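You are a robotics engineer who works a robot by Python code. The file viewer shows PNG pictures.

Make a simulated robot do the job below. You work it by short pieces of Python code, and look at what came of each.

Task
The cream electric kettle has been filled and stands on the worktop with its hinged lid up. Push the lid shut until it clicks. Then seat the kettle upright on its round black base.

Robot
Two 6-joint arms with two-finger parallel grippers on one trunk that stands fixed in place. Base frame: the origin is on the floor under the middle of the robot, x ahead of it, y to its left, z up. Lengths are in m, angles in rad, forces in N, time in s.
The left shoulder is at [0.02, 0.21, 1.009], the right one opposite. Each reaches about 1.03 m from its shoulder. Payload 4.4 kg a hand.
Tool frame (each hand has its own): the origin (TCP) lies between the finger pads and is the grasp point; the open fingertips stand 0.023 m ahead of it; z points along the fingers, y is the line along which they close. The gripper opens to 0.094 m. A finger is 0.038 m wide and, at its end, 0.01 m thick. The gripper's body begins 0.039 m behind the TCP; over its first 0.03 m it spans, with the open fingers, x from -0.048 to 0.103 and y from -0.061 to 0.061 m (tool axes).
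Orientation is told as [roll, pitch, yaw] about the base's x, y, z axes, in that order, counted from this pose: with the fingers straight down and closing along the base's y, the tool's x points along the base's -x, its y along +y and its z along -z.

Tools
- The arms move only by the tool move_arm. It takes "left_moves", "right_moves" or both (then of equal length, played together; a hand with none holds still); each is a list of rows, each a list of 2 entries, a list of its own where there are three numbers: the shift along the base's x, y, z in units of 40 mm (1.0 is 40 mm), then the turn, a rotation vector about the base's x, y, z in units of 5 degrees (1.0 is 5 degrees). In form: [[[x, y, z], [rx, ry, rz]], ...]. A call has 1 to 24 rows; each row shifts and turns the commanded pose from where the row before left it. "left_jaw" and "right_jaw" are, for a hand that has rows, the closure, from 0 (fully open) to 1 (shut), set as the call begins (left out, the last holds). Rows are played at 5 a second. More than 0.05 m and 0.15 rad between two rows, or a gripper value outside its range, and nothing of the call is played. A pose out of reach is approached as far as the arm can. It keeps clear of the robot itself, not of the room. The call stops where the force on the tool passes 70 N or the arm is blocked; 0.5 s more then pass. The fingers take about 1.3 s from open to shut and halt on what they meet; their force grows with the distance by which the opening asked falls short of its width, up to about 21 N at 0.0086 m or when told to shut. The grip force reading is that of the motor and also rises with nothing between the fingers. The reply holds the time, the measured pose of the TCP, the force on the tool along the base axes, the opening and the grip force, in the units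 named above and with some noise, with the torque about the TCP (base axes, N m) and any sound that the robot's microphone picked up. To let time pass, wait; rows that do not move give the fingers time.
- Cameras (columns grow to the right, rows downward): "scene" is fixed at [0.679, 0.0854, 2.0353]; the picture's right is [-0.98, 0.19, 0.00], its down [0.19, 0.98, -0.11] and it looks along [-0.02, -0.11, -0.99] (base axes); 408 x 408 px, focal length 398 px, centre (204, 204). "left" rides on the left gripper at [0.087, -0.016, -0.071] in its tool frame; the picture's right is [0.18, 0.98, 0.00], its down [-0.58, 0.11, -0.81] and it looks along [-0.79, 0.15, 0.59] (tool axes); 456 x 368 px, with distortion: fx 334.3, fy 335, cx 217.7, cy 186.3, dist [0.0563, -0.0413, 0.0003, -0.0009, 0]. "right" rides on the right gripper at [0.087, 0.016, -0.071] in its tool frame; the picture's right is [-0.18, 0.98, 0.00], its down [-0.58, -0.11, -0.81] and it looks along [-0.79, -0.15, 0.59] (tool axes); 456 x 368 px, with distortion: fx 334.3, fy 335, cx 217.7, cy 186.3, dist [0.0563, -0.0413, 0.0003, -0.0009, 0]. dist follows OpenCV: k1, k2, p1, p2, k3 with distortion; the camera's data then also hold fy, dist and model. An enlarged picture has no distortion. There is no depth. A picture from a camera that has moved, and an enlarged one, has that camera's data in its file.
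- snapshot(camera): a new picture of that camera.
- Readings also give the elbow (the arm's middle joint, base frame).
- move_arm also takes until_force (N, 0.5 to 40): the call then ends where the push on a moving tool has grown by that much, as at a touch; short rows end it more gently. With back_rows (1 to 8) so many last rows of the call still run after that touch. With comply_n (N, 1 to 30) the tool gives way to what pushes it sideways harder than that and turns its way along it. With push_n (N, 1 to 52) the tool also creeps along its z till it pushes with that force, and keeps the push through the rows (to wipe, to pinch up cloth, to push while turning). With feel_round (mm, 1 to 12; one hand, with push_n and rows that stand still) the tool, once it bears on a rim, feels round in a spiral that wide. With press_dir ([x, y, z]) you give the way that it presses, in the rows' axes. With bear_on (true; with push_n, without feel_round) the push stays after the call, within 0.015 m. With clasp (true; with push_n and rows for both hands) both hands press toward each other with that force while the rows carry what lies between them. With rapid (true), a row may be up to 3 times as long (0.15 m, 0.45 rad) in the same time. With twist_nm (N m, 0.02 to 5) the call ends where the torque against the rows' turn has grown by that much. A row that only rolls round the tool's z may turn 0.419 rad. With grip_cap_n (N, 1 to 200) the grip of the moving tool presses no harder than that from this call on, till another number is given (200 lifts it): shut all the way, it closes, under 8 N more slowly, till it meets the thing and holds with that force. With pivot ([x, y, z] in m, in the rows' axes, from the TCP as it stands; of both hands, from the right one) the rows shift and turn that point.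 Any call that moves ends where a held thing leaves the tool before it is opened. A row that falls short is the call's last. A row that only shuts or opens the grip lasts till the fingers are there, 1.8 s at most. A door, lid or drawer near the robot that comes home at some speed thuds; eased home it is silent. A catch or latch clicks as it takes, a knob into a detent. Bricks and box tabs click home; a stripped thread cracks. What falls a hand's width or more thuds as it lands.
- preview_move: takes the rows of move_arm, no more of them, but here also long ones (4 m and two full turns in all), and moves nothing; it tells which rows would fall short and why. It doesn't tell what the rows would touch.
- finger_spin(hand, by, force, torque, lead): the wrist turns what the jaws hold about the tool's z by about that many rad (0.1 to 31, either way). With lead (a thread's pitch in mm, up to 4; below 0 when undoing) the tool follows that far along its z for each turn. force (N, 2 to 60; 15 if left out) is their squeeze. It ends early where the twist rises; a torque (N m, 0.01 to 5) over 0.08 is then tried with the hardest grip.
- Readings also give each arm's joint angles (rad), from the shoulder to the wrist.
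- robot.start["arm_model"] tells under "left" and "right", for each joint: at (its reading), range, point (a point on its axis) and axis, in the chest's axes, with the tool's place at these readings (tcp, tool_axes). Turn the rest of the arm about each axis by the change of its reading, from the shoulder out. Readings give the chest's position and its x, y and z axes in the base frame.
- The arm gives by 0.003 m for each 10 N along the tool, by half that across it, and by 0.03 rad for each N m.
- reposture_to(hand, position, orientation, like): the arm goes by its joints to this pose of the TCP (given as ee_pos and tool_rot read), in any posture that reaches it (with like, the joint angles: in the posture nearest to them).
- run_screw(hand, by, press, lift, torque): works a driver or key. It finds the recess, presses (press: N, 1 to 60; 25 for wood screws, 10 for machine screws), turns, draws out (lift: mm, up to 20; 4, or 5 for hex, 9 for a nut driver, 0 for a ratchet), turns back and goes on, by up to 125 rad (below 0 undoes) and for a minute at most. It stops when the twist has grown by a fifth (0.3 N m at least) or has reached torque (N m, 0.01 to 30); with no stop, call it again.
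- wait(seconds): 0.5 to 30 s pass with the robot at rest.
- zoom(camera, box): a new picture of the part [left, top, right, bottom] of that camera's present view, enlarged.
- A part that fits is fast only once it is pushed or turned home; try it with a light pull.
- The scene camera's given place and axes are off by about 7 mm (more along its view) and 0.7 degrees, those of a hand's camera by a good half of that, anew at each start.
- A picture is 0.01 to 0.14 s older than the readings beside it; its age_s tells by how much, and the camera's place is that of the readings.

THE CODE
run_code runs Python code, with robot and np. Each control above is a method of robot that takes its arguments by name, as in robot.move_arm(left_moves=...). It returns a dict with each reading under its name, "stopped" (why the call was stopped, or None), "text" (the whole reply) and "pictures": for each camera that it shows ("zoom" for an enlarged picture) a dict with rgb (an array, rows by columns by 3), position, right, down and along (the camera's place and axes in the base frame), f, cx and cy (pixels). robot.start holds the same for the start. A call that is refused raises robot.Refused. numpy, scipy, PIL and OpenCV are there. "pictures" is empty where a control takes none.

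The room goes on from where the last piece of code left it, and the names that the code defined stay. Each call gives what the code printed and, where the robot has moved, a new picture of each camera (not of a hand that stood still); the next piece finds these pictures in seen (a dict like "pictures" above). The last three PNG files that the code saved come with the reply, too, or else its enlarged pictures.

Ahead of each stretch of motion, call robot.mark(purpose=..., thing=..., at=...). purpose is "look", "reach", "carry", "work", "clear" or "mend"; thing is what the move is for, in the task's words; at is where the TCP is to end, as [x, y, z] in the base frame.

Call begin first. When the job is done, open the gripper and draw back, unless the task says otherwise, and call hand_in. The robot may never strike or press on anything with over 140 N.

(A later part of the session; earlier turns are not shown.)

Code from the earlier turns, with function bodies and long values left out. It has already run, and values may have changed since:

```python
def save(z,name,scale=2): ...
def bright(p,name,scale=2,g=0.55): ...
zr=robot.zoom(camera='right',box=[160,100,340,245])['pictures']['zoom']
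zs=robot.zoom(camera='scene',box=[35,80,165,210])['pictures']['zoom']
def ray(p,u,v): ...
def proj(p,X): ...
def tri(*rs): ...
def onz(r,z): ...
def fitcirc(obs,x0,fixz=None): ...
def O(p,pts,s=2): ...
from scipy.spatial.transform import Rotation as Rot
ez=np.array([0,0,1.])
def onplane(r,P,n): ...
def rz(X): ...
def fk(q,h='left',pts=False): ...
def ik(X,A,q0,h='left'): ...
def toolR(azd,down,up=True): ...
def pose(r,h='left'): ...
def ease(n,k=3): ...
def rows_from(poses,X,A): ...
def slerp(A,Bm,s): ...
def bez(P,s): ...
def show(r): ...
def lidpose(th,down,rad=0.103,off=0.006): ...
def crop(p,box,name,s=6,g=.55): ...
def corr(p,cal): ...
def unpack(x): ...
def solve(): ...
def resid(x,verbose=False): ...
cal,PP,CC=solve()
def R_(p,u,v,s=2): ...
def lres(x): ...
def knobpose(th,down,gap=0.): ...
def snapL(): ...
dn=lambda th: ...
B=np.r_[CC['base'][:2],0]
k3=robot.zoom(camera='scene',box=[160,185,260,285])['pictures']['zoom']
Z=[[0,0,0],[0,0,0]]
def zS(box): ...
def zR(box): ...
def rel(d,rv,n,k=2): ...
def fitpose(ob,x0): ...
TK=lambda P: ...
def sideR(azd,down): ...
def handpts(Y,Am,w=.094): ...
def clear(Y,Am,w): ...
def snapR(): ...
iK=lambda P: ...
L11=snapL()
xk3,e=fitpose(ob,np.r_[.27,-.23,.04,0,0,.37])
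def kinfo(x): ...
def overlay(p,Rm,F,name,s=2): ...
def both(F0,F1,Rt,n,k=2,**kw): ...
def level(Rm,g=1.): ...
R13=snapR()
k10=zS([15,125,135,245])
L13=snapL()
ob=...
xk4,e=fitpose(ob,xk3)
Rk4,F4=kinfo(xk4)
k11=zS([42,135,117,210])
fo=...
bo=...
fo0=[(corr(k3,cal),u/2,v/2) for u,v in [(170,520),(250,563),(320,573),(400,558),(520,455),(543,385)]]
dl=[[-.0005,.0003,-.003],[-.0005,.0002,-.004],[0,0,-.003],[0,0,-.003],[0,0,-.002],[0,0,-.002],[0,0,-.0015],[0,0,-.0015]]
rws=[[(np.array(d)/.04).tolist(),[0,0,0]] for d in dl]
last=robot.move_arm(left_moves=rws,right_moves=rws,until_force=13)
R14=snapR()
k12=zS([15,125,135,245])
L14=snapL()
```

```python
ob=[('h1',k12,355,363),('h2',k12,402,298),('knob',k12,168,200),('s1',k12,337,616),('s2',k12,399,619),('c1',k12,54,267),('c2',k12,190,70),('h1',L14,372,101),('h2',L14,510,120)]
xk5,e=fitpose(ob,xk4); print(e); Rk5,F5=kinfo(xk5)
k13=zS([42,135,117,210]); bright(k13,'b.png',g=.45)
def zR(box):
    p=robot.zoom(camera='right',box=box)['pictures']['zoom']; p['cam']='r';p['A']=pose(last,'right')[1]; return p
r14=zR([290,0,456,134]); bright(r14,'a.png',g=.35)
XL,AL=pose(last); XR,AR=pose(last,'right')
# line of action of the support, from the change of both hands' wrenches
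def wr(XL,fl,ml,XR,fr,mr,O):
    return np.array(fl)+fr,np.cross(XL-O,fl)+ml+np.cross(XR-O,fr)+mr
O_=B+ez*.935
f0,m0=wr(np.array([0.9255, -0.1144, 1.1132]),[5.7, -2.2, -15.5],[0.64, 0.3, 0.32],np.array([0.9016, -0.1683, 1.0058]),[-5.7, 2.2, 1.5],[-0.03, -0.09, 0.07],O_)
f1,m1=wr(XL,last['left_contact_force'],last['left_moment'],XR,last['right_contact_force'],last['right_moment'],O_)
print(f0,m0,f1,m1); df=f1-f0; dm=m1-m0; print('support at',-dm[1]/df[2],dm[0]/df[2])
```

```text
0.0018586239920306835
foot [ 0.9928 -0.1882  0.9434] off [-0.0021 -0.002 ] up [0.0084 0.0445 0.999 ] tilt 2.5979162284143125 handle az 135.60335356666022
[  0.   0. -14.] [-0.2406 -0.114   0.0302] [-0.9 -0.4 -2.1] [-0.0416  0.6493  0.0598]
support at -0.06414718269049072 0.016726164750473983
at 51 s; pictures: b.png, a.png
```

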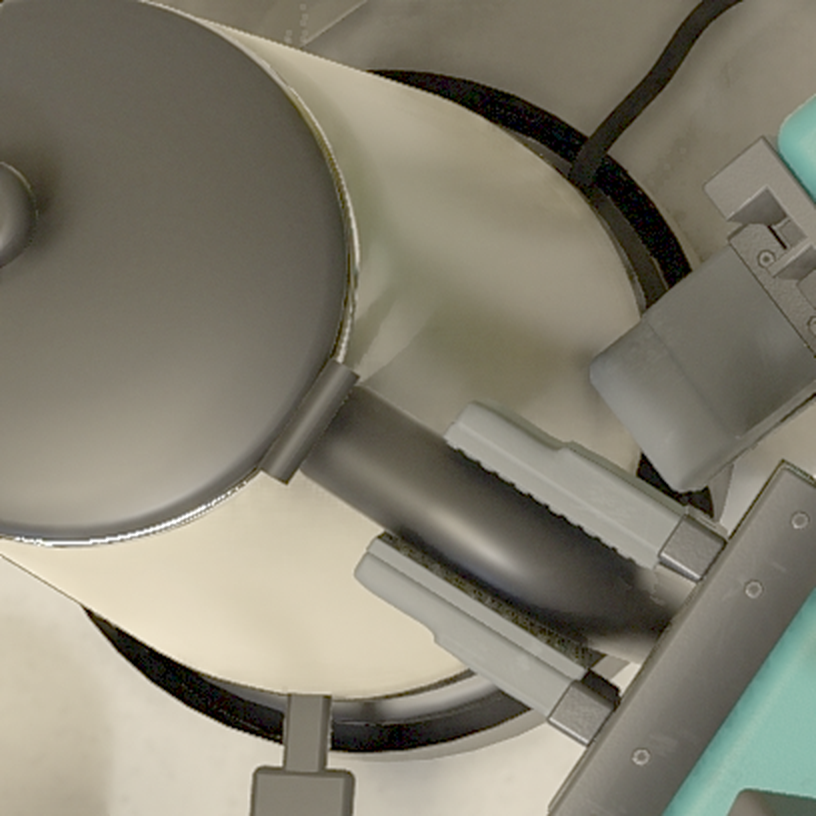

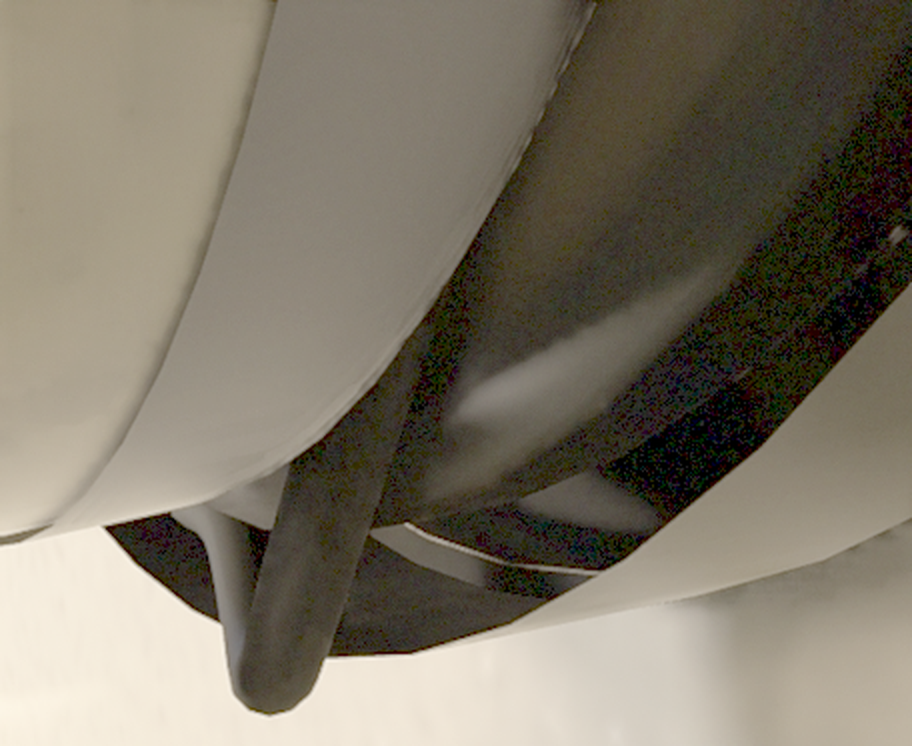

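```python
def OO(p,pts): return [(corr(p,cal),u/2,v/2) for u,v in pts]
ring14=OO(r14,[(105,527),(160,583),(215,620),(330,655),(420,652),(520,620),(630,555),(770,440),(912,280)])
bo2=OO(k13,[(130,660),(200,713),(350,752),(440,741),(520,712),(690,265),(640,188),(570,125),(480,84),(400,70)])
print('ring',fitcirc(ring14+bo2,[.99,-.18,.089,.935]))
print('ring only r',fitcirc(ring14,[.99,-.18,.089,.935],.935))
print('ring only s',fitcirc(bo2,[.99,-.18,.089,.935],.935))
cb=fitcirc(ring14+bo2,[.99,-.18,.089,.935])[0]
def oncyl(r,c,R):
    o,d=r; a=d[:2]@d[:2]; b=2*(o[:2]-c[:2])@d[:2]; cc=(o[:2]-c[:2])@(o[:2]-c[:2])-R*R
    D=b*b-4*a*cc; return o+d*(-b-np.sqrt(max(D,0)))/(2*a)
print('cam',corr(r14,cal)['position'])
for uv in [(700,595),(830,560),(912,520)]: print('base bottom',oncyl(R_(r14,*uv),cb,cb[2]))
for uv in [(630,555),(770,440),(912,280)]: print('ring top',oncyl(R_(r14,*uv),cb,cb[2]))
fo2=OO(k13,[(170,657),(230,683),(340,696),(400,688),(465,666),(640,300),(605,225),(550,160)])
cf=fitcirc(fo2,[.99,-.18,.078,.956],.956)[0]; print(cf)
cf=fitcirc(fo2+OO(r14,[(272,0),(210,250),(130,440),(60,525)]),[.99,-.18,.078,.956]); print(cf); cf=cf[0]
for uv in [(272,0),(210,250),(130,440)]: print('band top',oncyl(R_(r14,*uv),cf,cf[2]))
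for uv in [(595,0),(530,160),(440,290),(330,430)]: print('band bottom',oncyl(R_(r14,*uv),cf,cf[2]))
k14=zS([35,80,165,210]); 
a=np.hstack([zs['rgb'][:,150:330],k14['rgb'][:,150:330]]); bright({'rgb':a},'a.png',scale=3)
```

```text
ring (array([ 0.9959, -0.1894,  0.0893,  0.93  ]), array([-0.1,  0.1,  0.1,  0. ,  0.2,  0.2,  0.1,  0.3,  0.2, -0.1,  0.5,
        0.2, -0.4, -0.5, -0.1, -0.5, -0.2, -0.1,  0.2]))
ring only r (array([ 0.9863, -0.1963,  0.0824,  0.935 ]), array([-0. ,  0.1,  0. , -0.1,  0. ,  0. , -0. ,  0.1, -0. ]))
ring only s (array([ 0.9949, -0.1884,  0.0889,  0.935 ]), array([-0.3,  0.3,  0.3, -0.2, -0.2,  0.3, -0.2,  0. , -0.1,  0.1]))
cam [ 0.8747 -0.2769  0.9951]
base bottom [ 0.9102 -0.1628  0.9114]
base bottom [ 0.9098 -0.1655  0.9043]
base bottom [ 0.9074 -0.1775  0.9085]
ring top [ 0.9068 -0.1837  0.9296]
ring top [ 0.9068 -0.1957  0.9295]
ring top [ 0.9082 -0.2065  0.9297]
[ 0.9968 -0.19    0.0788  0.956 ]
(array([ 0.9962, -0.1896,  0.0786,  0.9564]), array([ 0.5,  0.2, -0.4, -0.4, -0.2,  0.3, -0.3, -0.3, -0.8,  0.4,  0.8,
        0.2]))
band top [ 0.9215 -0.2141  0.9569]
band top [ 0.9186 -0.2021  0.9562]
band top [ 0.9177 -0.187   0.9557]
band bottom [ 0.9207 -0.2114  0.9423]
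band bottom [ 0.9189 -0.2037  0.9417]
band bottom [ 0.9179 -0.1957  0.9425]
band bottom [ 0.9179 -0.1825  0.9427]
at 51 s; pictures: a.png
```

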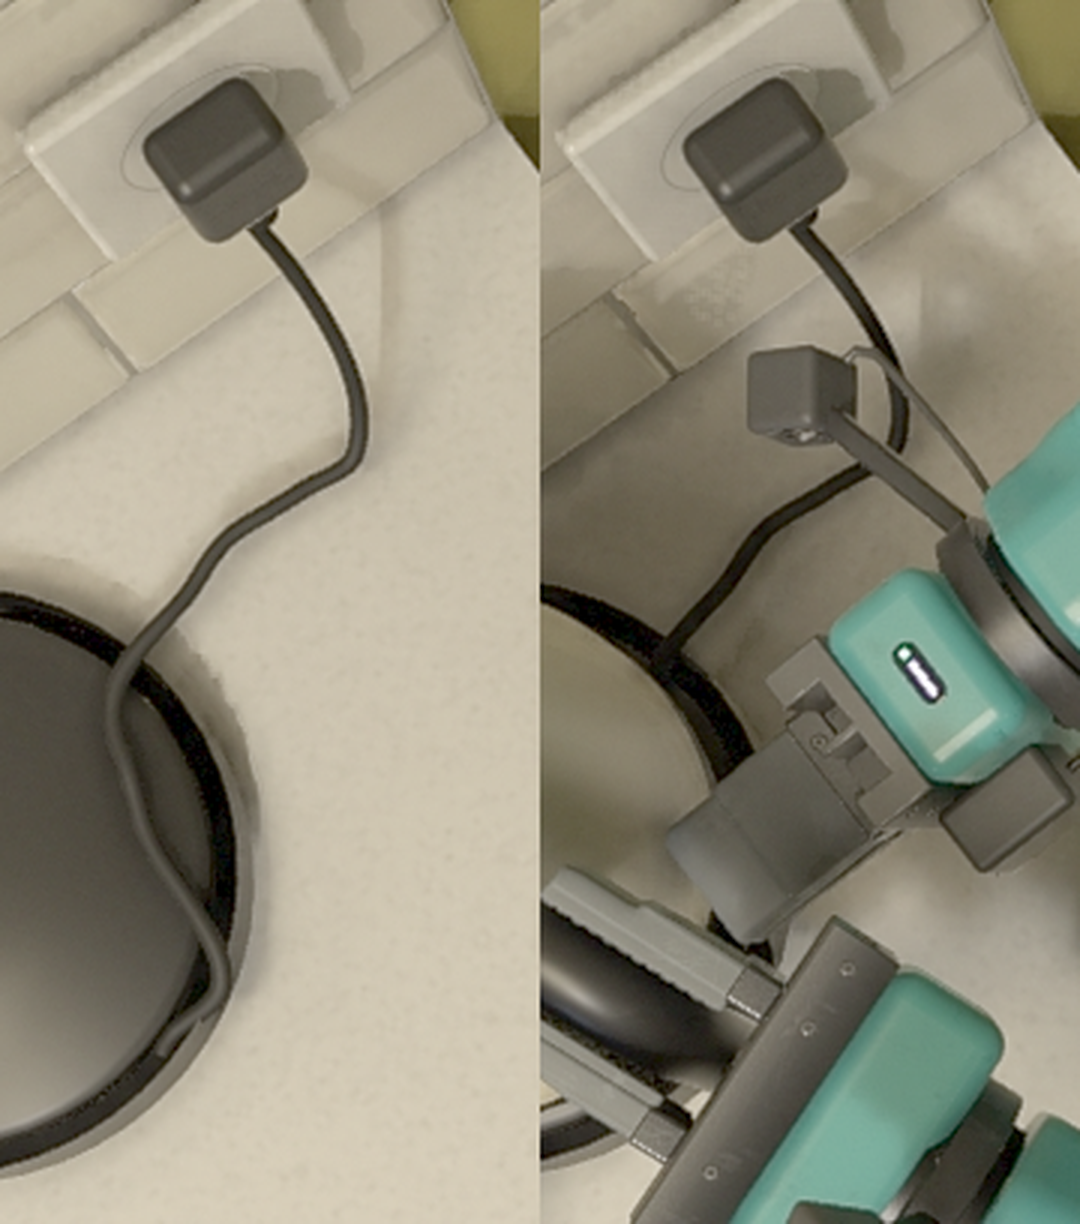

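```python
cs=[(410,698),(425,680),(443,667),(447,645),(435,615),(415,585),(395,555),(385,520),(376,485),(383,448),(405,418),(428,392),(450,358),(490,333),(530,312),(539,285),(530,245),(505,195),(478,155)]
cr=np.array([(720,265),(705,253),(692,243),(670,245),(640,256),(600,274),(560,287),(520,297),(480,302),(450,300),(425,290),(400,270),(370,256),(345,243),(320,215),(295,183),(277,168),(250,180),(220,225),(195,270),(175,320),(163,372)],float)
tt=np.linspace(0,len(cr)-1,500); crd=np.c_[np.interp(tt,range(len(cr)),cr[:,0]),np.interp(tt,range(len(cr)),cr[:,1])]
rays=[R_(zr,*uv) for uv in crd]
for uv in cs[:15]:
    r0=R_(zs,*uv); c=[tri(r0,r) for r in rays]; c=[x for x in c if .9<x[0][2]<.97]; X_,e=min(c,key=lambda x:x[1][0])
    print(uv,X_,e[0],'r',np.hypot(*(X_-B)[:2]).round(3))
w=robot.wait(seconds=.5); print(w['text'])
```

```text
(410, 698) [ 0.9385 -0.1235  0.9311] 0.0 r 0.084
(425, 680) [ 0.9313 -0.1308  0.9281] 0.0 r 0.084
(443, 667) [ 0.9207 -0.1334  0.9357] 0.0 r 0.091
(447, 645) [ 0.9167 -0.1422  0.9383] 0.0001 r 0.09
(435, 615) [ 0.9191 -0.156   0.9403] 0.0002 r 0.082
(415, 585) [ 0.9254 -0.171   0.9411] 0.0001 r 0.071
(395, 555) [ 0.9322 -0.1867  0.9393] 0.0001 r 0.063
(385, 520) [ 0.9335 -0.2028  0.9409] 0.0001 r 0.064
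(376, 485) [ 0.9348 -0.2191  0.9402] 0.0002 r 0.068
(383, 448) [ 0.9287 -0.2349  0.9411] 0.0001 r 0.082
(405, 418) [ 0.9173 -0.2472  0.9387] 0.0 r 0.099
(428, 392) [ 0.9051 -0.2566  0.9391] 0.0001 r 0.114
(450, 358) [ 0.8933 -0.2711  0.9362] 0.0 r 0.132
(490, 333) [ 0.8734 -0.2785  0.9373] 0.0 r 0.153
(530, 312) [ 0.8533 -0.2828  0.9422] 0.0 r 0.171
time_s: 51.9
left_ee_pos: [0.9252, -0.1112, 1.1091]
left_tool_rot: [2.979, 1.262, -0.933]
left_contact_force: [4.3, 0.2, -3.7]
left_mean force: [4.77, -0.52, -3.57]
left_moment: [0.1, 0.36, 0.32]
left_width: 0.0239
left_finger_force: 20.9
left_joint angles: [-0.22, 1.274, 0.0, 0.574, 2.04, 0.668, 0.833]
left_elbow: [0.4676, 0.1491, 1.134]
right_ee_pos: [0.9003, -0.1667, 0.9895]
right_tool_rot: [-1.366, 0.096, 2.028]
right_contact_force: [-5.6, -1.1, -0.5]
right_mean force: [-4.04, -0.57, -0.5]
right_moment: [-0.01, 0.01, -0.07]
right_width: 0.0002
right_finger_force: 16.5
right_joint angles: [-0.049, 0.955, 0.0, 1.417, -0.588, -0.522, -1.583]
right_elbow: [0.4225, -0.2725, 1.2397]
chest position: [0.0003, -0.0013, 1.0094]
chest axes: [[1.0, -0.0001, -0.0001], [0.0001, 1.0, 0.0], [0.0001, 0.0, 1.0]]
at 52 s; pictures: scene
```

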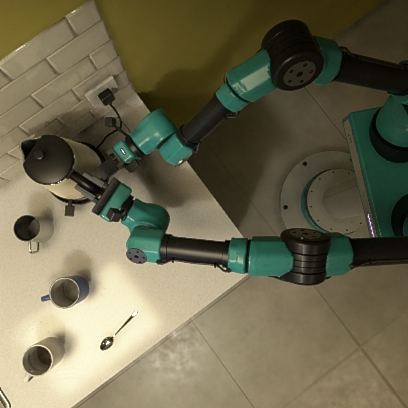

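```python
last=w
XL,AL=pose(last); XR,AR=pose(last,'right')
dL=np.array([0,-.003,.0064]); dR=np.array([.001,-.002,.014])
Fa=np.array([.9955,-.187,.944]); Fb=np.array([1.0235,-.181,.944])
Rt=Rot.from_rotvec(np.radians(1.5)*np.array([.3,-.95,0])).as_matrix()
pl=[(XL+dL*s,AL) for s in (.2,.55,1)]; pr=[(XR+dR*s,AR) for s in (.3,.7,1)]
for s in (.14,.3,.47,.64,.8,.93,1):
    Rm=slerp(np.eye(3),Rt,s); F=bez([Fa,Fa+ez*.009,Fb+ez*.009,Fb],s)
    pl.append((F+Rm@(XL+dL-Fa),Rm@AL)); pr.append((F+Rm@(XR+dR-Fa),Rm@AR))
rl=rows_from(pl,XL,AL); rr=rows_from(pr,XR,AR)
print(ik(*pl[-1],last['left_joint angles']))
pv=robot.preview_move(left_moves=rl+[[[0,0,-.4],[0,0,0]]],right_moves=rr+[[[0,0,-.4],[0,0,0]]])['text']; print(pv)
if 'every row is in reach' in pv:
    robot.mark(purpose='mend',thing='kettle',at=pl[-1][0].tolist())
    last=robot.move_arm(left_moves=rl,right_moves=rr)
    print(last['text'])
    R15=snapR(); bright(R15,'a.png',g=.4)
    k15=zS([5,125,125,245]); bright(k15,'b.png')
    L15=snapL(); bright(L15,'c.png')
```

```text
(array([-0.2278,  1.3958,  0.    ,  0.2721,  1.8281,  0.6118,  1.0823]), np.float64(9.372535801997811e-14))
every row is in reach
time_s: 54.2
left_ee_pos: [0.9502, -0.1089, 1.1103]
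left_tool_rot: [3.088, 1.274, -0.83]
left_contact_force: [4.8, -1.0, -11.8]
left_moment: [0.59, 0.35, 0.32]
left_width: 0.0244
left_finger_force: 21.3
left_joint angles: [-0.23, 1.396, 0.0, 0.272, 1.796, 0.604, 1.1]
left_elbow: [0.4753, 0.1234, 1.0831]
right_ee_pos: [0.9289, -0.1604, 1.0029]
right_tool_rot: [-1.389, 0.096, 2.03]
right_contact_force: [-5.8, 1.6, -2.5]
right_moment: [-0.04, 0.05, 0.0]
right_width: 0.0002
right_finger_force: 16.9
right_joint angles: [-0.052, 1.004, 0.0, 1.293, -0.661, -0.485, -1.496]
right_elbow: [0.4364, -0.2655, 1.221]
left joints allow a turn about the tool's z of: [4.014, -1.92]
right joints allow a turn about the tool's z of: [4.538, -1.396]
chest position: [0.0005, -0.0013, 1.0094]
chest axes: [[1.0, 0.0, -0.0003], [0.0, 1.0, 0.0], [0.0003, 0.0, 1.0]]
at 54 s; pictures: scene, right, left, a.png, b.png, c.png
```

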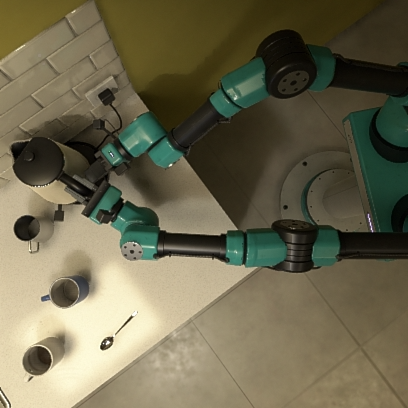

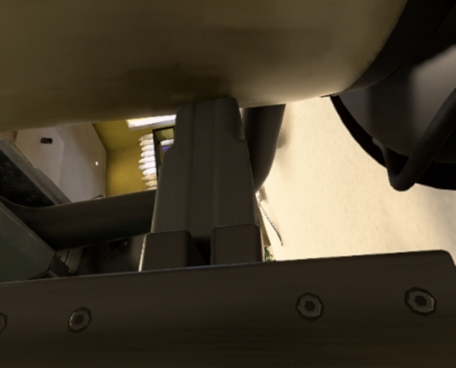

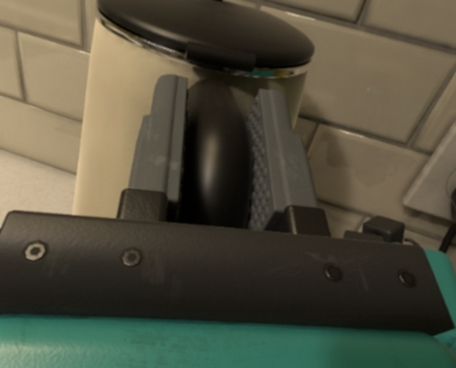

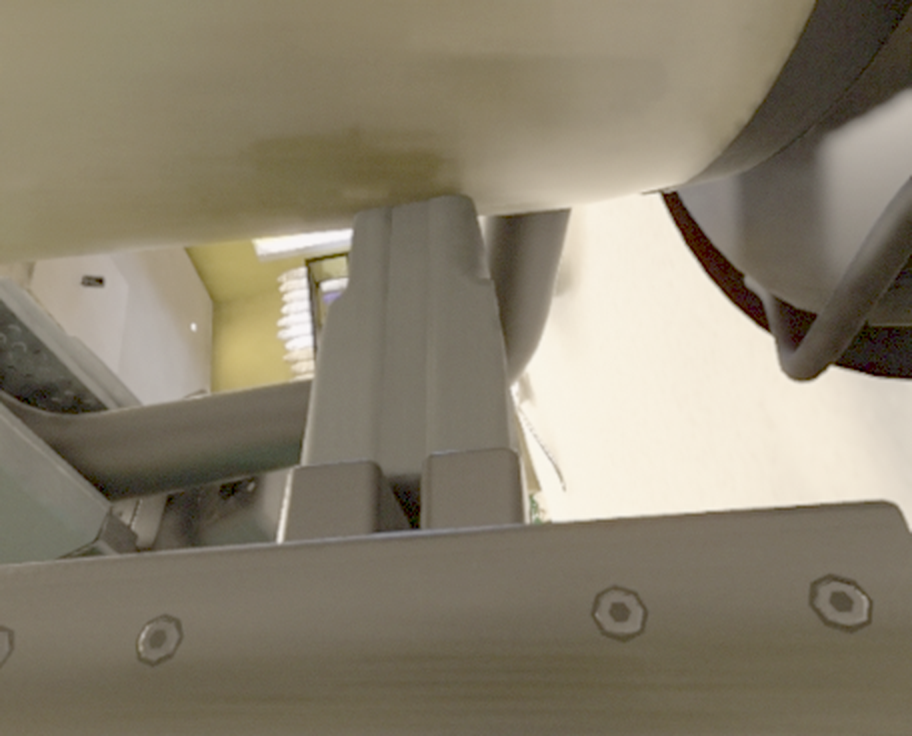

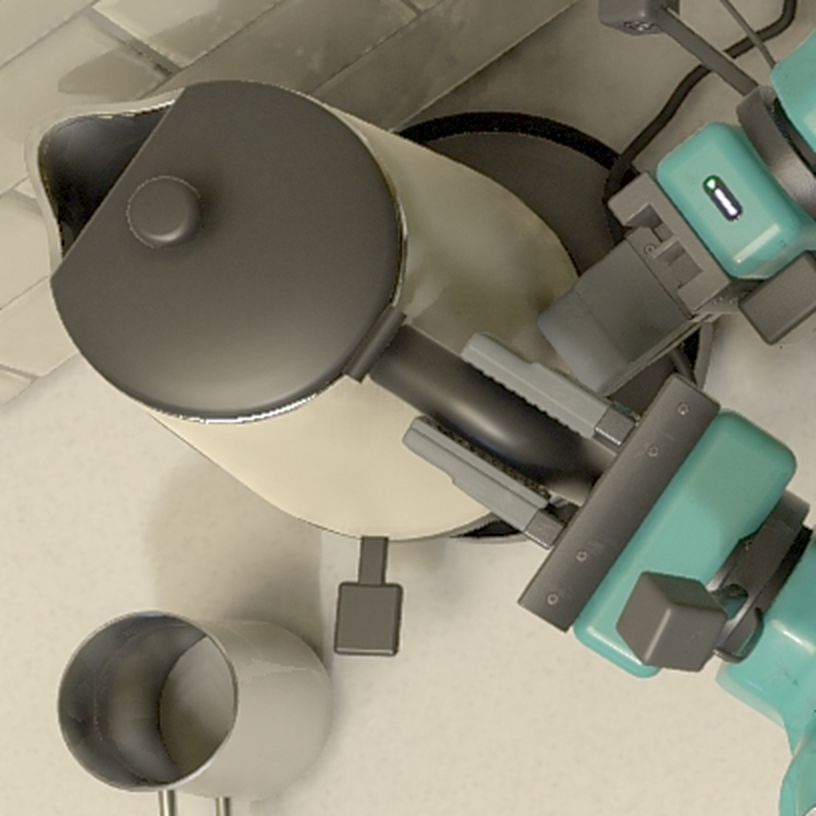

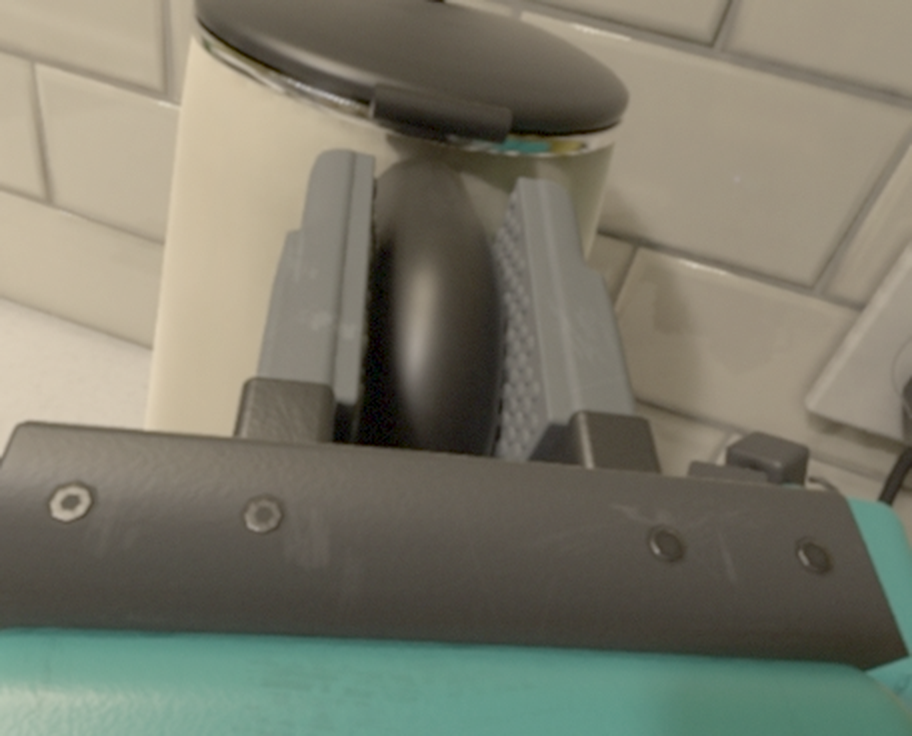

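```python
ob=[('h1',k15,352,375),('h2',k15,399,310),('knob',k15,165,212),('s1',k15,333,652),('s2',k15,396,655),('c1',k15,50,280),('c2',k15,187,86),('h1',L15,371,102),('h2',L15,508,125)]
xk6,e=fitpose(ob,xk5); print(e); Rk6,F6=kinfo(xk6)
print(fitcirc(OO(k15,[(250,487),(300,521),(350,537),(420,538),(480,523),(577,275),(545,225),(500,187)]),[1.02,-.18,.078,.957],F6[2]+.013))
for uv in [(607,200),(612,175),(680,360)]:
    P=onz(R_(k15,*uv),.939); print(P,np.hypot(*(P-F6)[:2]))
```

```text
0.0021298436969738738
foot [ 1.0239 -0.1785  0.9397] off [0.029  0.0078] up [-0.0197 -0.0107  0.9997] tilt 1.2847655171598105 handle az 136.2983088027492
(array([ 1.027 , -0.1802,  0.0785,  0.957 ]), array([ 0.9, -0.2, -0.8, -0.8,  1. ,  0.4, -0.2, -0.3]))
[ 0.9355 -0.228   0.939 ] 0.10129862882271075
[ 0.9317 -0.2379  0.939 ] 0.10969681098702891
[ 0.9176 -0.1562  0.939 ] 0.10868156297960485
at 54 s; pictures: none, as the robot has not moved
```

```python
rws=rel(-ez*.008,[0,0,0],4,1)+[Z,Z]
last=robot.move_arm(left_moves=rws,right_moves=rws)
def brief(r):
    for k in ('time_s','left_ee_pos','left_tool_rot','left_contact_force','left_mean force','left_moment','left_width','right_ee_pos','right_contact_force','right_mean force','right_moment','stopped'):
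        if k in r: print(k,r[k])
    print([l for l in r['text'].split('\n') if 'heard' in l])
brief(last)
r16=zR([290,0,456,134]); bright(r16,'a.png',g=.35)
k16=zS([42,135,117,210]); bright(k16,'b.png',g=.45)
```

```text
time_s 55.5
left_ee_pos [0.9487, -0.11, 1.1071]
left_tool_rot [3.075, 1.266, -0.842]
left_contact_force [5.2, 1.9, -3.4]
left_mean force [5.19, 1.62, -3.24]
left_moment [0.34, 0.36, 0.35]
left_width 0.0244
right_ee_pos [0.929, -0.1622, 0.9985]
right_contact_force [-7.9, 1.1, 5.2]
right_mean force [-6.63, 0.72, 5.19]
right_moment [-0.06, -0.18, -0.04]
stopped None
[]
at 56 s; pictures: scene, right, left, a.png, b.png
```

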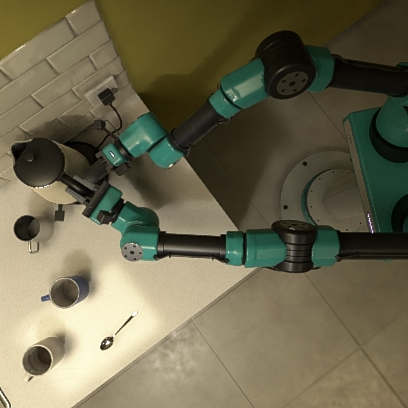

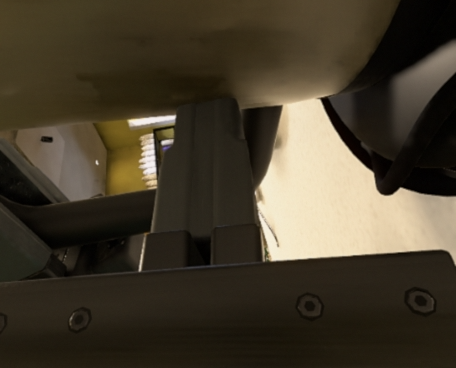

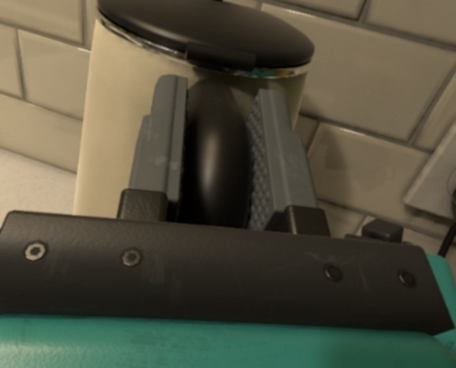

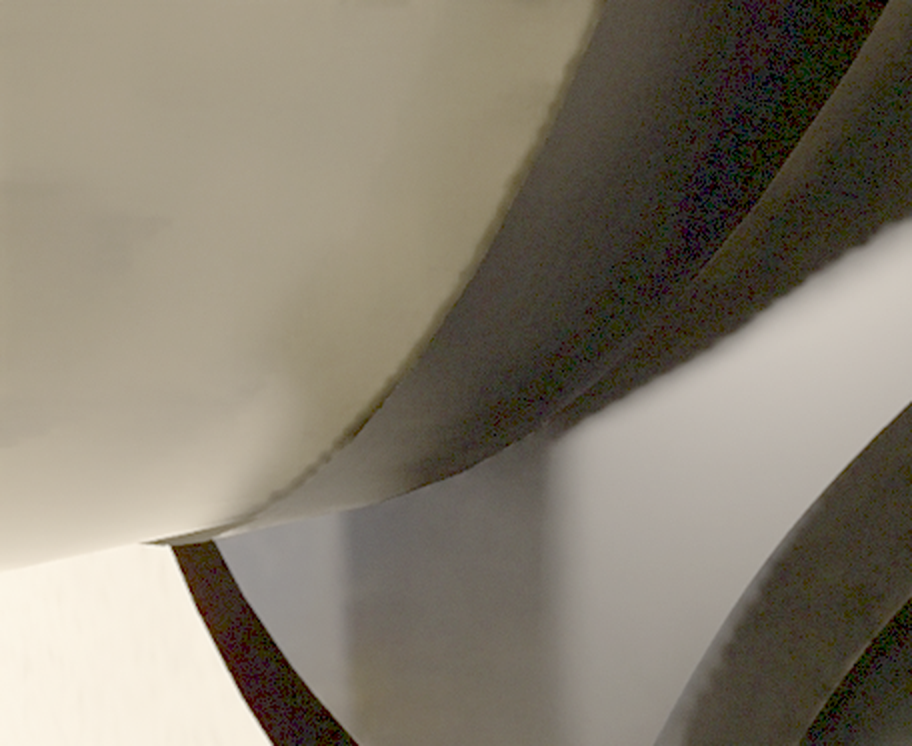

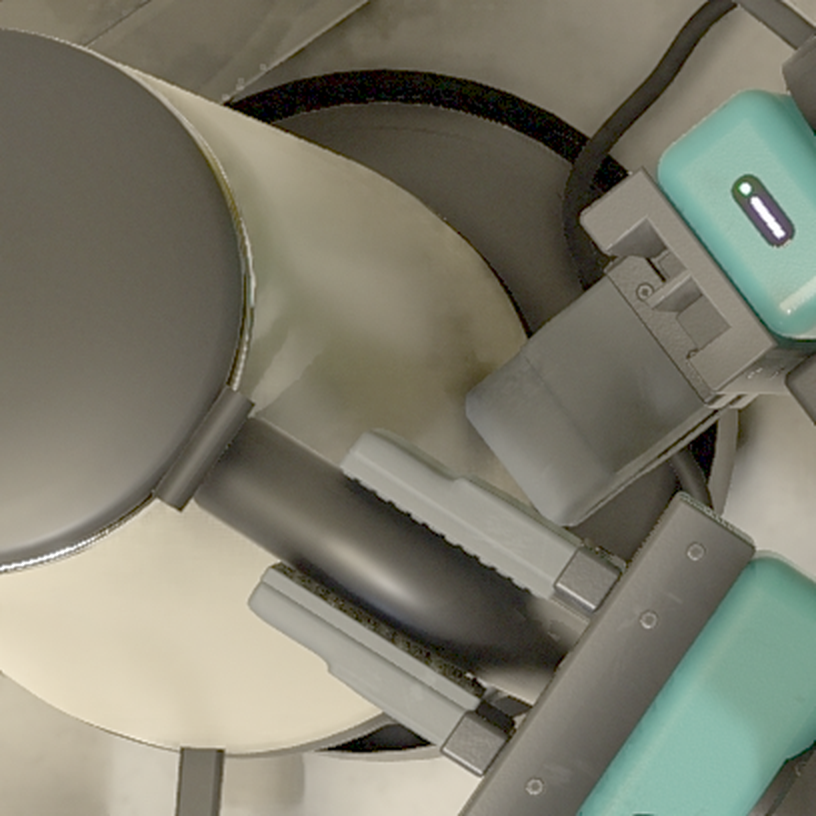

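```python
XL,AL=pose(last); XR,AR=pose(last,'right')
fo3=OO(k16,[(50,708),(110,735),(170,749),(260,750),(340,735),(527,330),(490,263),(440,213),(400,185)])
band=[(605,0),(540,160),(470,280),(390,400),(320,465)]
cf=fitcirc(fo3+OO(r16,band),[1.02,-.18,.078,.956]); print(cf); cf=cf[0]
for uv in band[:4]: print('band top',oncyl(R_(r16,*uv),cf,cf[2]))
for uv in [(890,0),(800,140),(700,275),(550,420)]: print('band bottom',oncyl(R_(r16,*uv),cf,cf[2]))
O_=np.r_[cf[:2],.935]
f0,m0=wr(np.array([0.9502, -0.1089, 1.1103]),[5.3, -1.3, -11.8],[0.59, 0.35, 0.32],np.array([0.9289, -0.1604, 1.0029]),[-5.3, 1.3, -2.5],[-0.04, 0.05, 0.0],O_)
f1,m1=wr(XL,last['left_mean force'],last['left_moment'],XR,last['right_mean force'],last['right_moment'],O_)
print(f0,m0,f1,m1); df=f1-f0; dm=m1-m0; print('support at',-dm[1]/df[2],dm[0]/df[2])
R16=snapR(); crop(R16,(290,0,456,220),'a.png',s=4,g=.35)
k17=zS([5,125,125,245]); bright(k17,'b.png')
crop(L11,(0,35,100,120),'c.png',s=8,g=.45)
```

```text
(array([ 1.0266, -0.1818,  0.0789,  0.9513]), array([ 0.8, -0.1, -0.6, -0.8,  0.6,  0.7,  0.4, -0.3, -0.5, -0.2,  0.3,
        0.1,  0.1, -0.6]))
band top [ 0.9514 -0.2058  0.9515]
band top [ 0.9494 -0.1985  0.9511]
band top [ 0.9482 -0.1916  0.9513]
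band top [ 0.9476 -0.182   0.9513]
band bottom [ 0.9507 -0.2035  0.9382]
band bottom [ 0.9491 -0.197   0.9383]
band bottom [ 0.9479 -0.1887  0.9384]
band bottom [ 0.9479 -0.1755  0.9392]
[  0.    0.  -14.3] [-0.2236 -0.176   0.0194] [-1.44  2.34  1.95] [-0.1755  0.9063 -0.1291]
support at -0.06660142621314302 0.0029621909253634113
at 56 s; pictures: a.png, b.png, c.png
```

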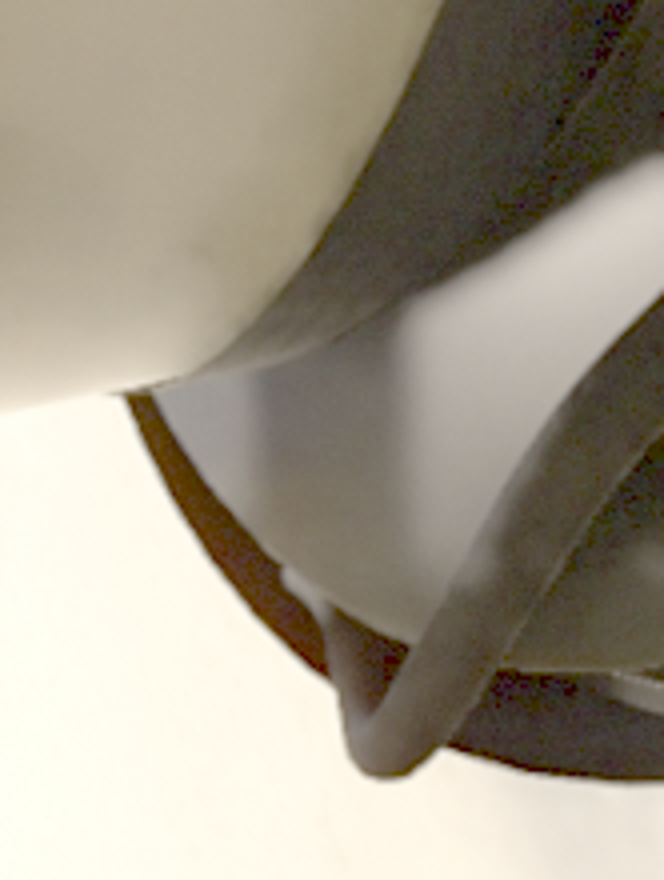

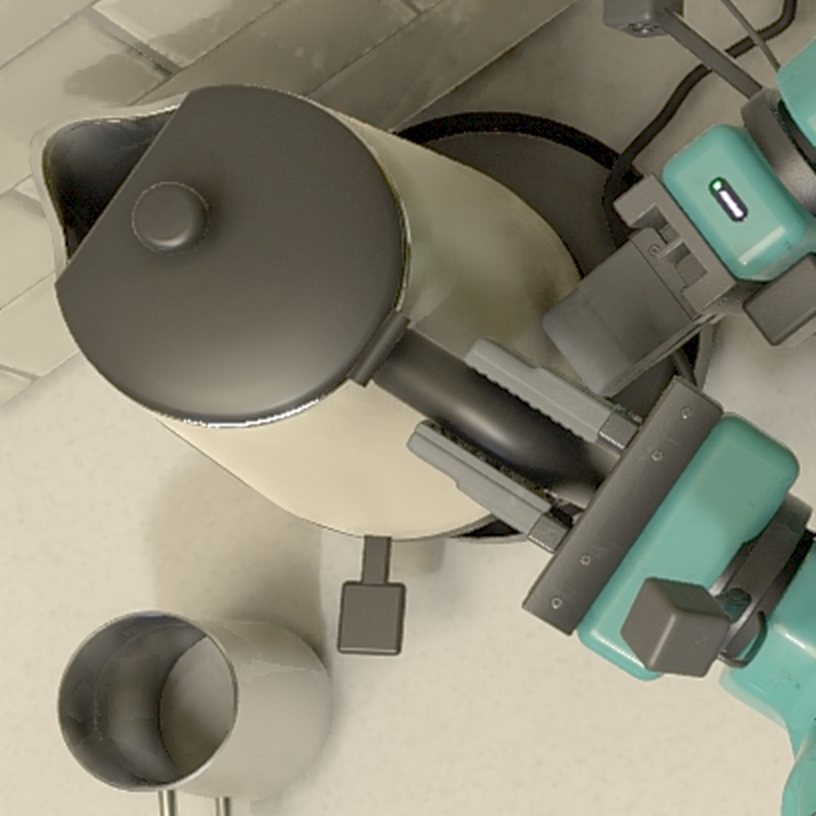

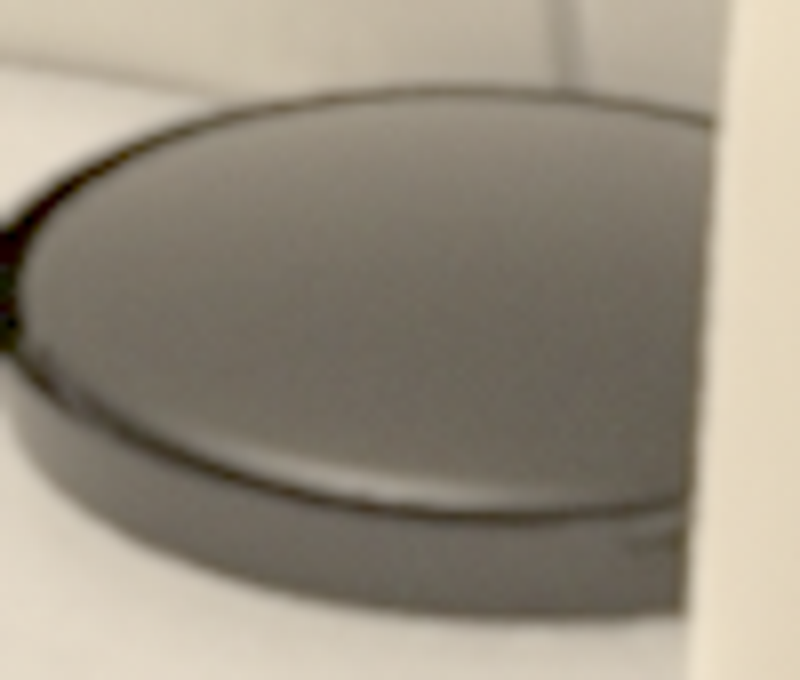

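```python
dl=[[0,0,.002],[-.001,-.0002,.0015],[-.003,-.0007,0],[-.004,-.001,0],[-.004,-.001,0],[-.004,-.001,0],[-.004,-.001,0],[-.003,-.0007,0]]
rws=[[(np.array(d)/.04).tolist(),[0,0,0]] for d in dl]+[Z,Z]
robot.mark(purpose='mend',thing='kettle',at=[.918,-.117,1.107])
last=robot.move_arm(left_moves=rws,right_moves=rws)
brief(last)
r17=zR([270,0,456,150]); bright(r17,'a.png',g=.35)
k18=zS([42,135,117,210]); bright(k18,'b.png',g=.45)
```

```text
time_s 57.6
left_ee_pos [0.9267, -0.1159, 1.1072]
left_tool_rot [3.082, 1.268, -0.838]
left_contact_force [3.5, -0.1, -8.0]
left_mean force [4.2, 0.01, -8.04]
left_moment [0.45, 0.37, 0.26]
left_width 0.0244
right_ee_pos [0.906, -0.1684, 0.9987]
right_contact_force [-2.1, -0.3, 0.5]
right_mean force [-2.76, 0.15, -0.74]
right_moment [-0.02, 0.02, 0.02]
stopped None
[]
at 58 s; pictures: scene, right, left, a.png, b.png
```

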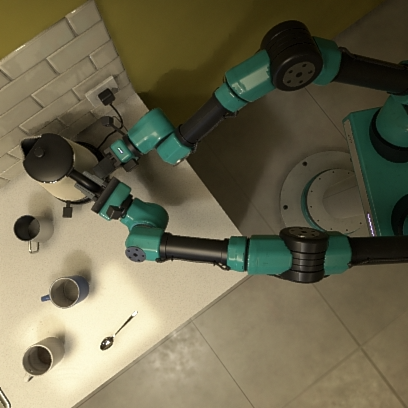

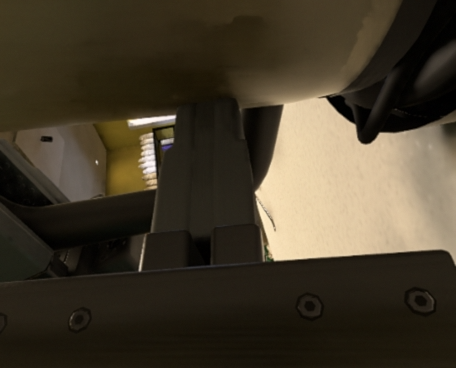

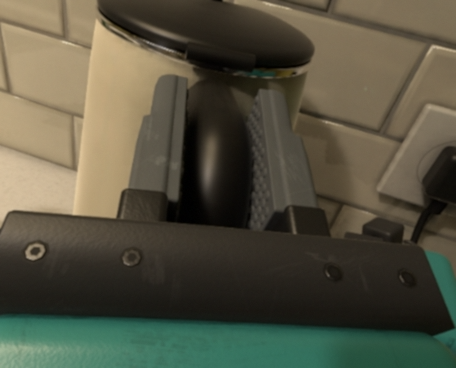

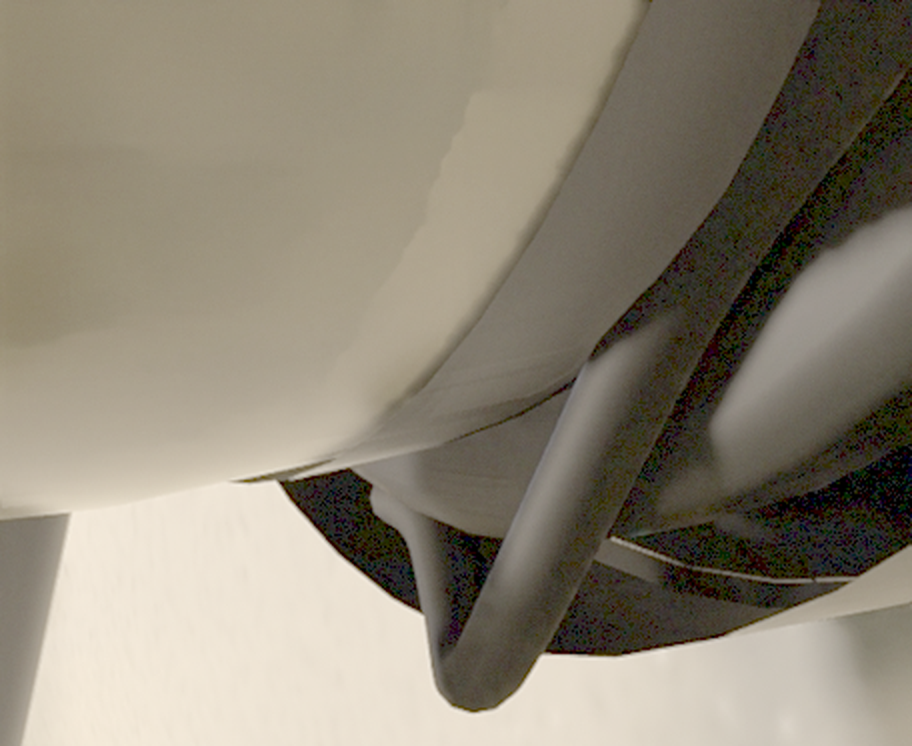

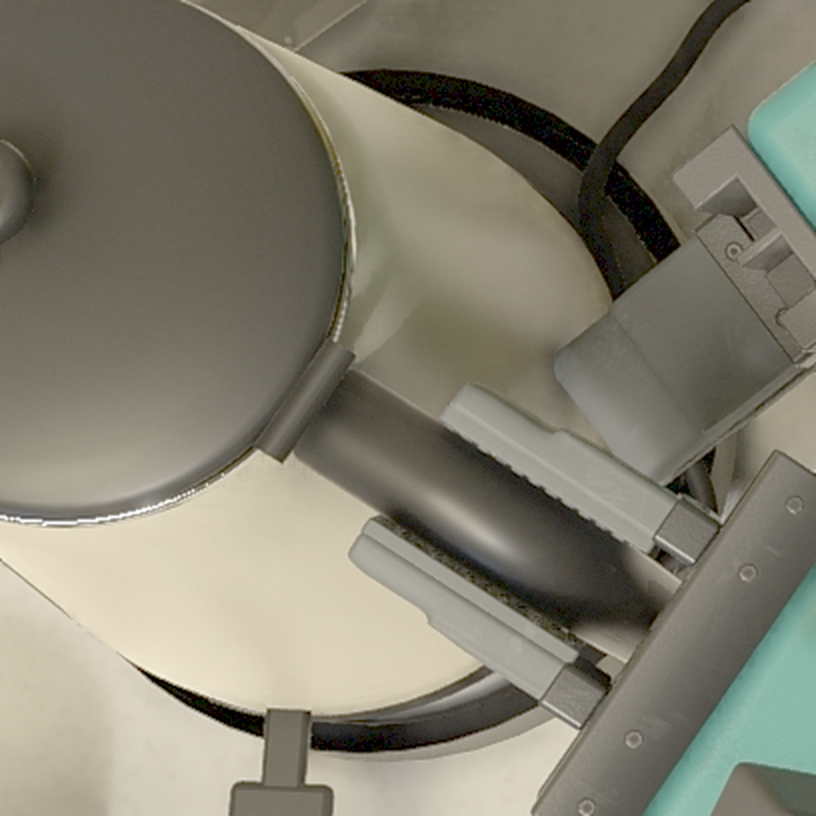

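```python
fo4=OO(k18,[(160,675),(220,701),(330,716),(400,703),(470,673),(607,290),(570,225),(520,175),(470,140)])
band=[(650,0),(590,135),(520,260),(440,370),(380,425)]
cf=fitcirc(fo4+OO(r17,band),[1.0,-.18,.078,.952]); print(cf); cf=cf[0]
for uv in [(575,380),(510,418)]: print('band bottom',oncyl(R_(r17,*uv),cf,cf[2]))
ring=OO(r17,[(280,483),(330,545),(385,590),(550,655),(620,656),(725,634),(850,580),(912,540)])+OO(k18,[(160,688),(230,728),(350,751),(440,741),(520,712),(678,245),(635,182),(570,125),(480,84),(400,70)])
print(fitcirc(ring,[.99,-.18,.089,.93]))
seat=OO(r17,[(355,468),(420,512),(490,537),(640,535),(760,500),(860,460)])+OO(k18,[(410,104),(480,118),(560,157),(620,215),(655,260),(340,723),(420,718),(505,688)])
print(fitcirc(seat,[.99,-.18,.08,.93]))
```

```text
(array([ 1.0029, -0.1863,  0.078 ,  0.9527]), array([-0.4, -0.3,  0.4,  0.3,  0.4,  0.2,  0.2, -0.2,  0.3,  0.3,  0.3,
       -0. , -0.5, -1.1]))
band bottom [ 0.925  -0.1819  0.9423]
band bottom [ 0.9255 -0.1771  0.9441]
(array([ 0.9969, -0.1896,  0.0893,  0.9322]), array([-0. ,  0.2, -0.1, -0.1, -0.1, -0.3, -0.4, -0.6, -0.4,  0.1,  0.1,
        0.1,  0.4,  0.6,  0.5,  0.4, -0.1, -0.3]))
(array([ 0.9969, -0.1892,  0.0815,  0.9297]), array([ 0.5, -0. , -0.4, -0.9, -0.4,  0.5, -0.3, -0.2,  0.2, -0.1,  1.1,
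        0.1,  0.2, -0.1]))
at 58 s; pictures: none, as the robot has not moved
```

```python
XL,AL=pose(last); XR,AR=pose(last,'right')
E0=np.array([.925,-.183,.939]); d=np.array([-.0063,-.003,0])
Rt=Rot.from_rotvec(np.radians(1.3)*np.array([-.3,.95,0])).as_matrix()
pl=[(XL+d*s,AL) for s in (.25,.65,1)]; pr=[(XR+d*s,AR) for s in (.25,.65,1)]
for s in (.35,.7,1,1,1):
    Rm=slerp(np.eye(3),Rt,s); E=E0+d-ez*.002*s
    pl.append((E+Rm@(XL-E0),Rm@AL)); pr.append((E+Rm@(XR-E0),Rm@AR))
robot.mark(purpose='carry',thing='kettle',at=pl[-1][0].tolist())
last=robot.move_arm(left_moves=rows_from(pl,XL,AL),right_moves=rows_from(pr,XR,AR))
brief(last)
r18=zR([270,0,456,150]); bright(r18,'a.png',g=.35)
k19=zS([42,135,117,210]); bright(k19,'b.png',g=.45)
k20=zS([15,125,135,245]); bright(k20,'c.png')
L18=snapL()
```

```text
time_s 59.3
left_ee_pos [0.9237, -0.1168, 1.1065]
left_tool_rot [3.028, 1.277, -0.883]
left_contact_force [4.6, 0.1, -5.3]
left_mean force [5.12, 0.24, -5.69]
left_moment [0.44, 0.32, 0.33]
left_width 0.0244
right_ee_pos [0.9019, -0.1703, 0.9967]
right_contact_force [-4.7, 0.8, 2.5]
right_mean force [-3.96, 1.14, 2.84]
right_moment [-0.03, -0.07, 0.01]
stopped None
[]
at 59 s; pictures: scene, right, left, a.png, b.png, c.png
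```

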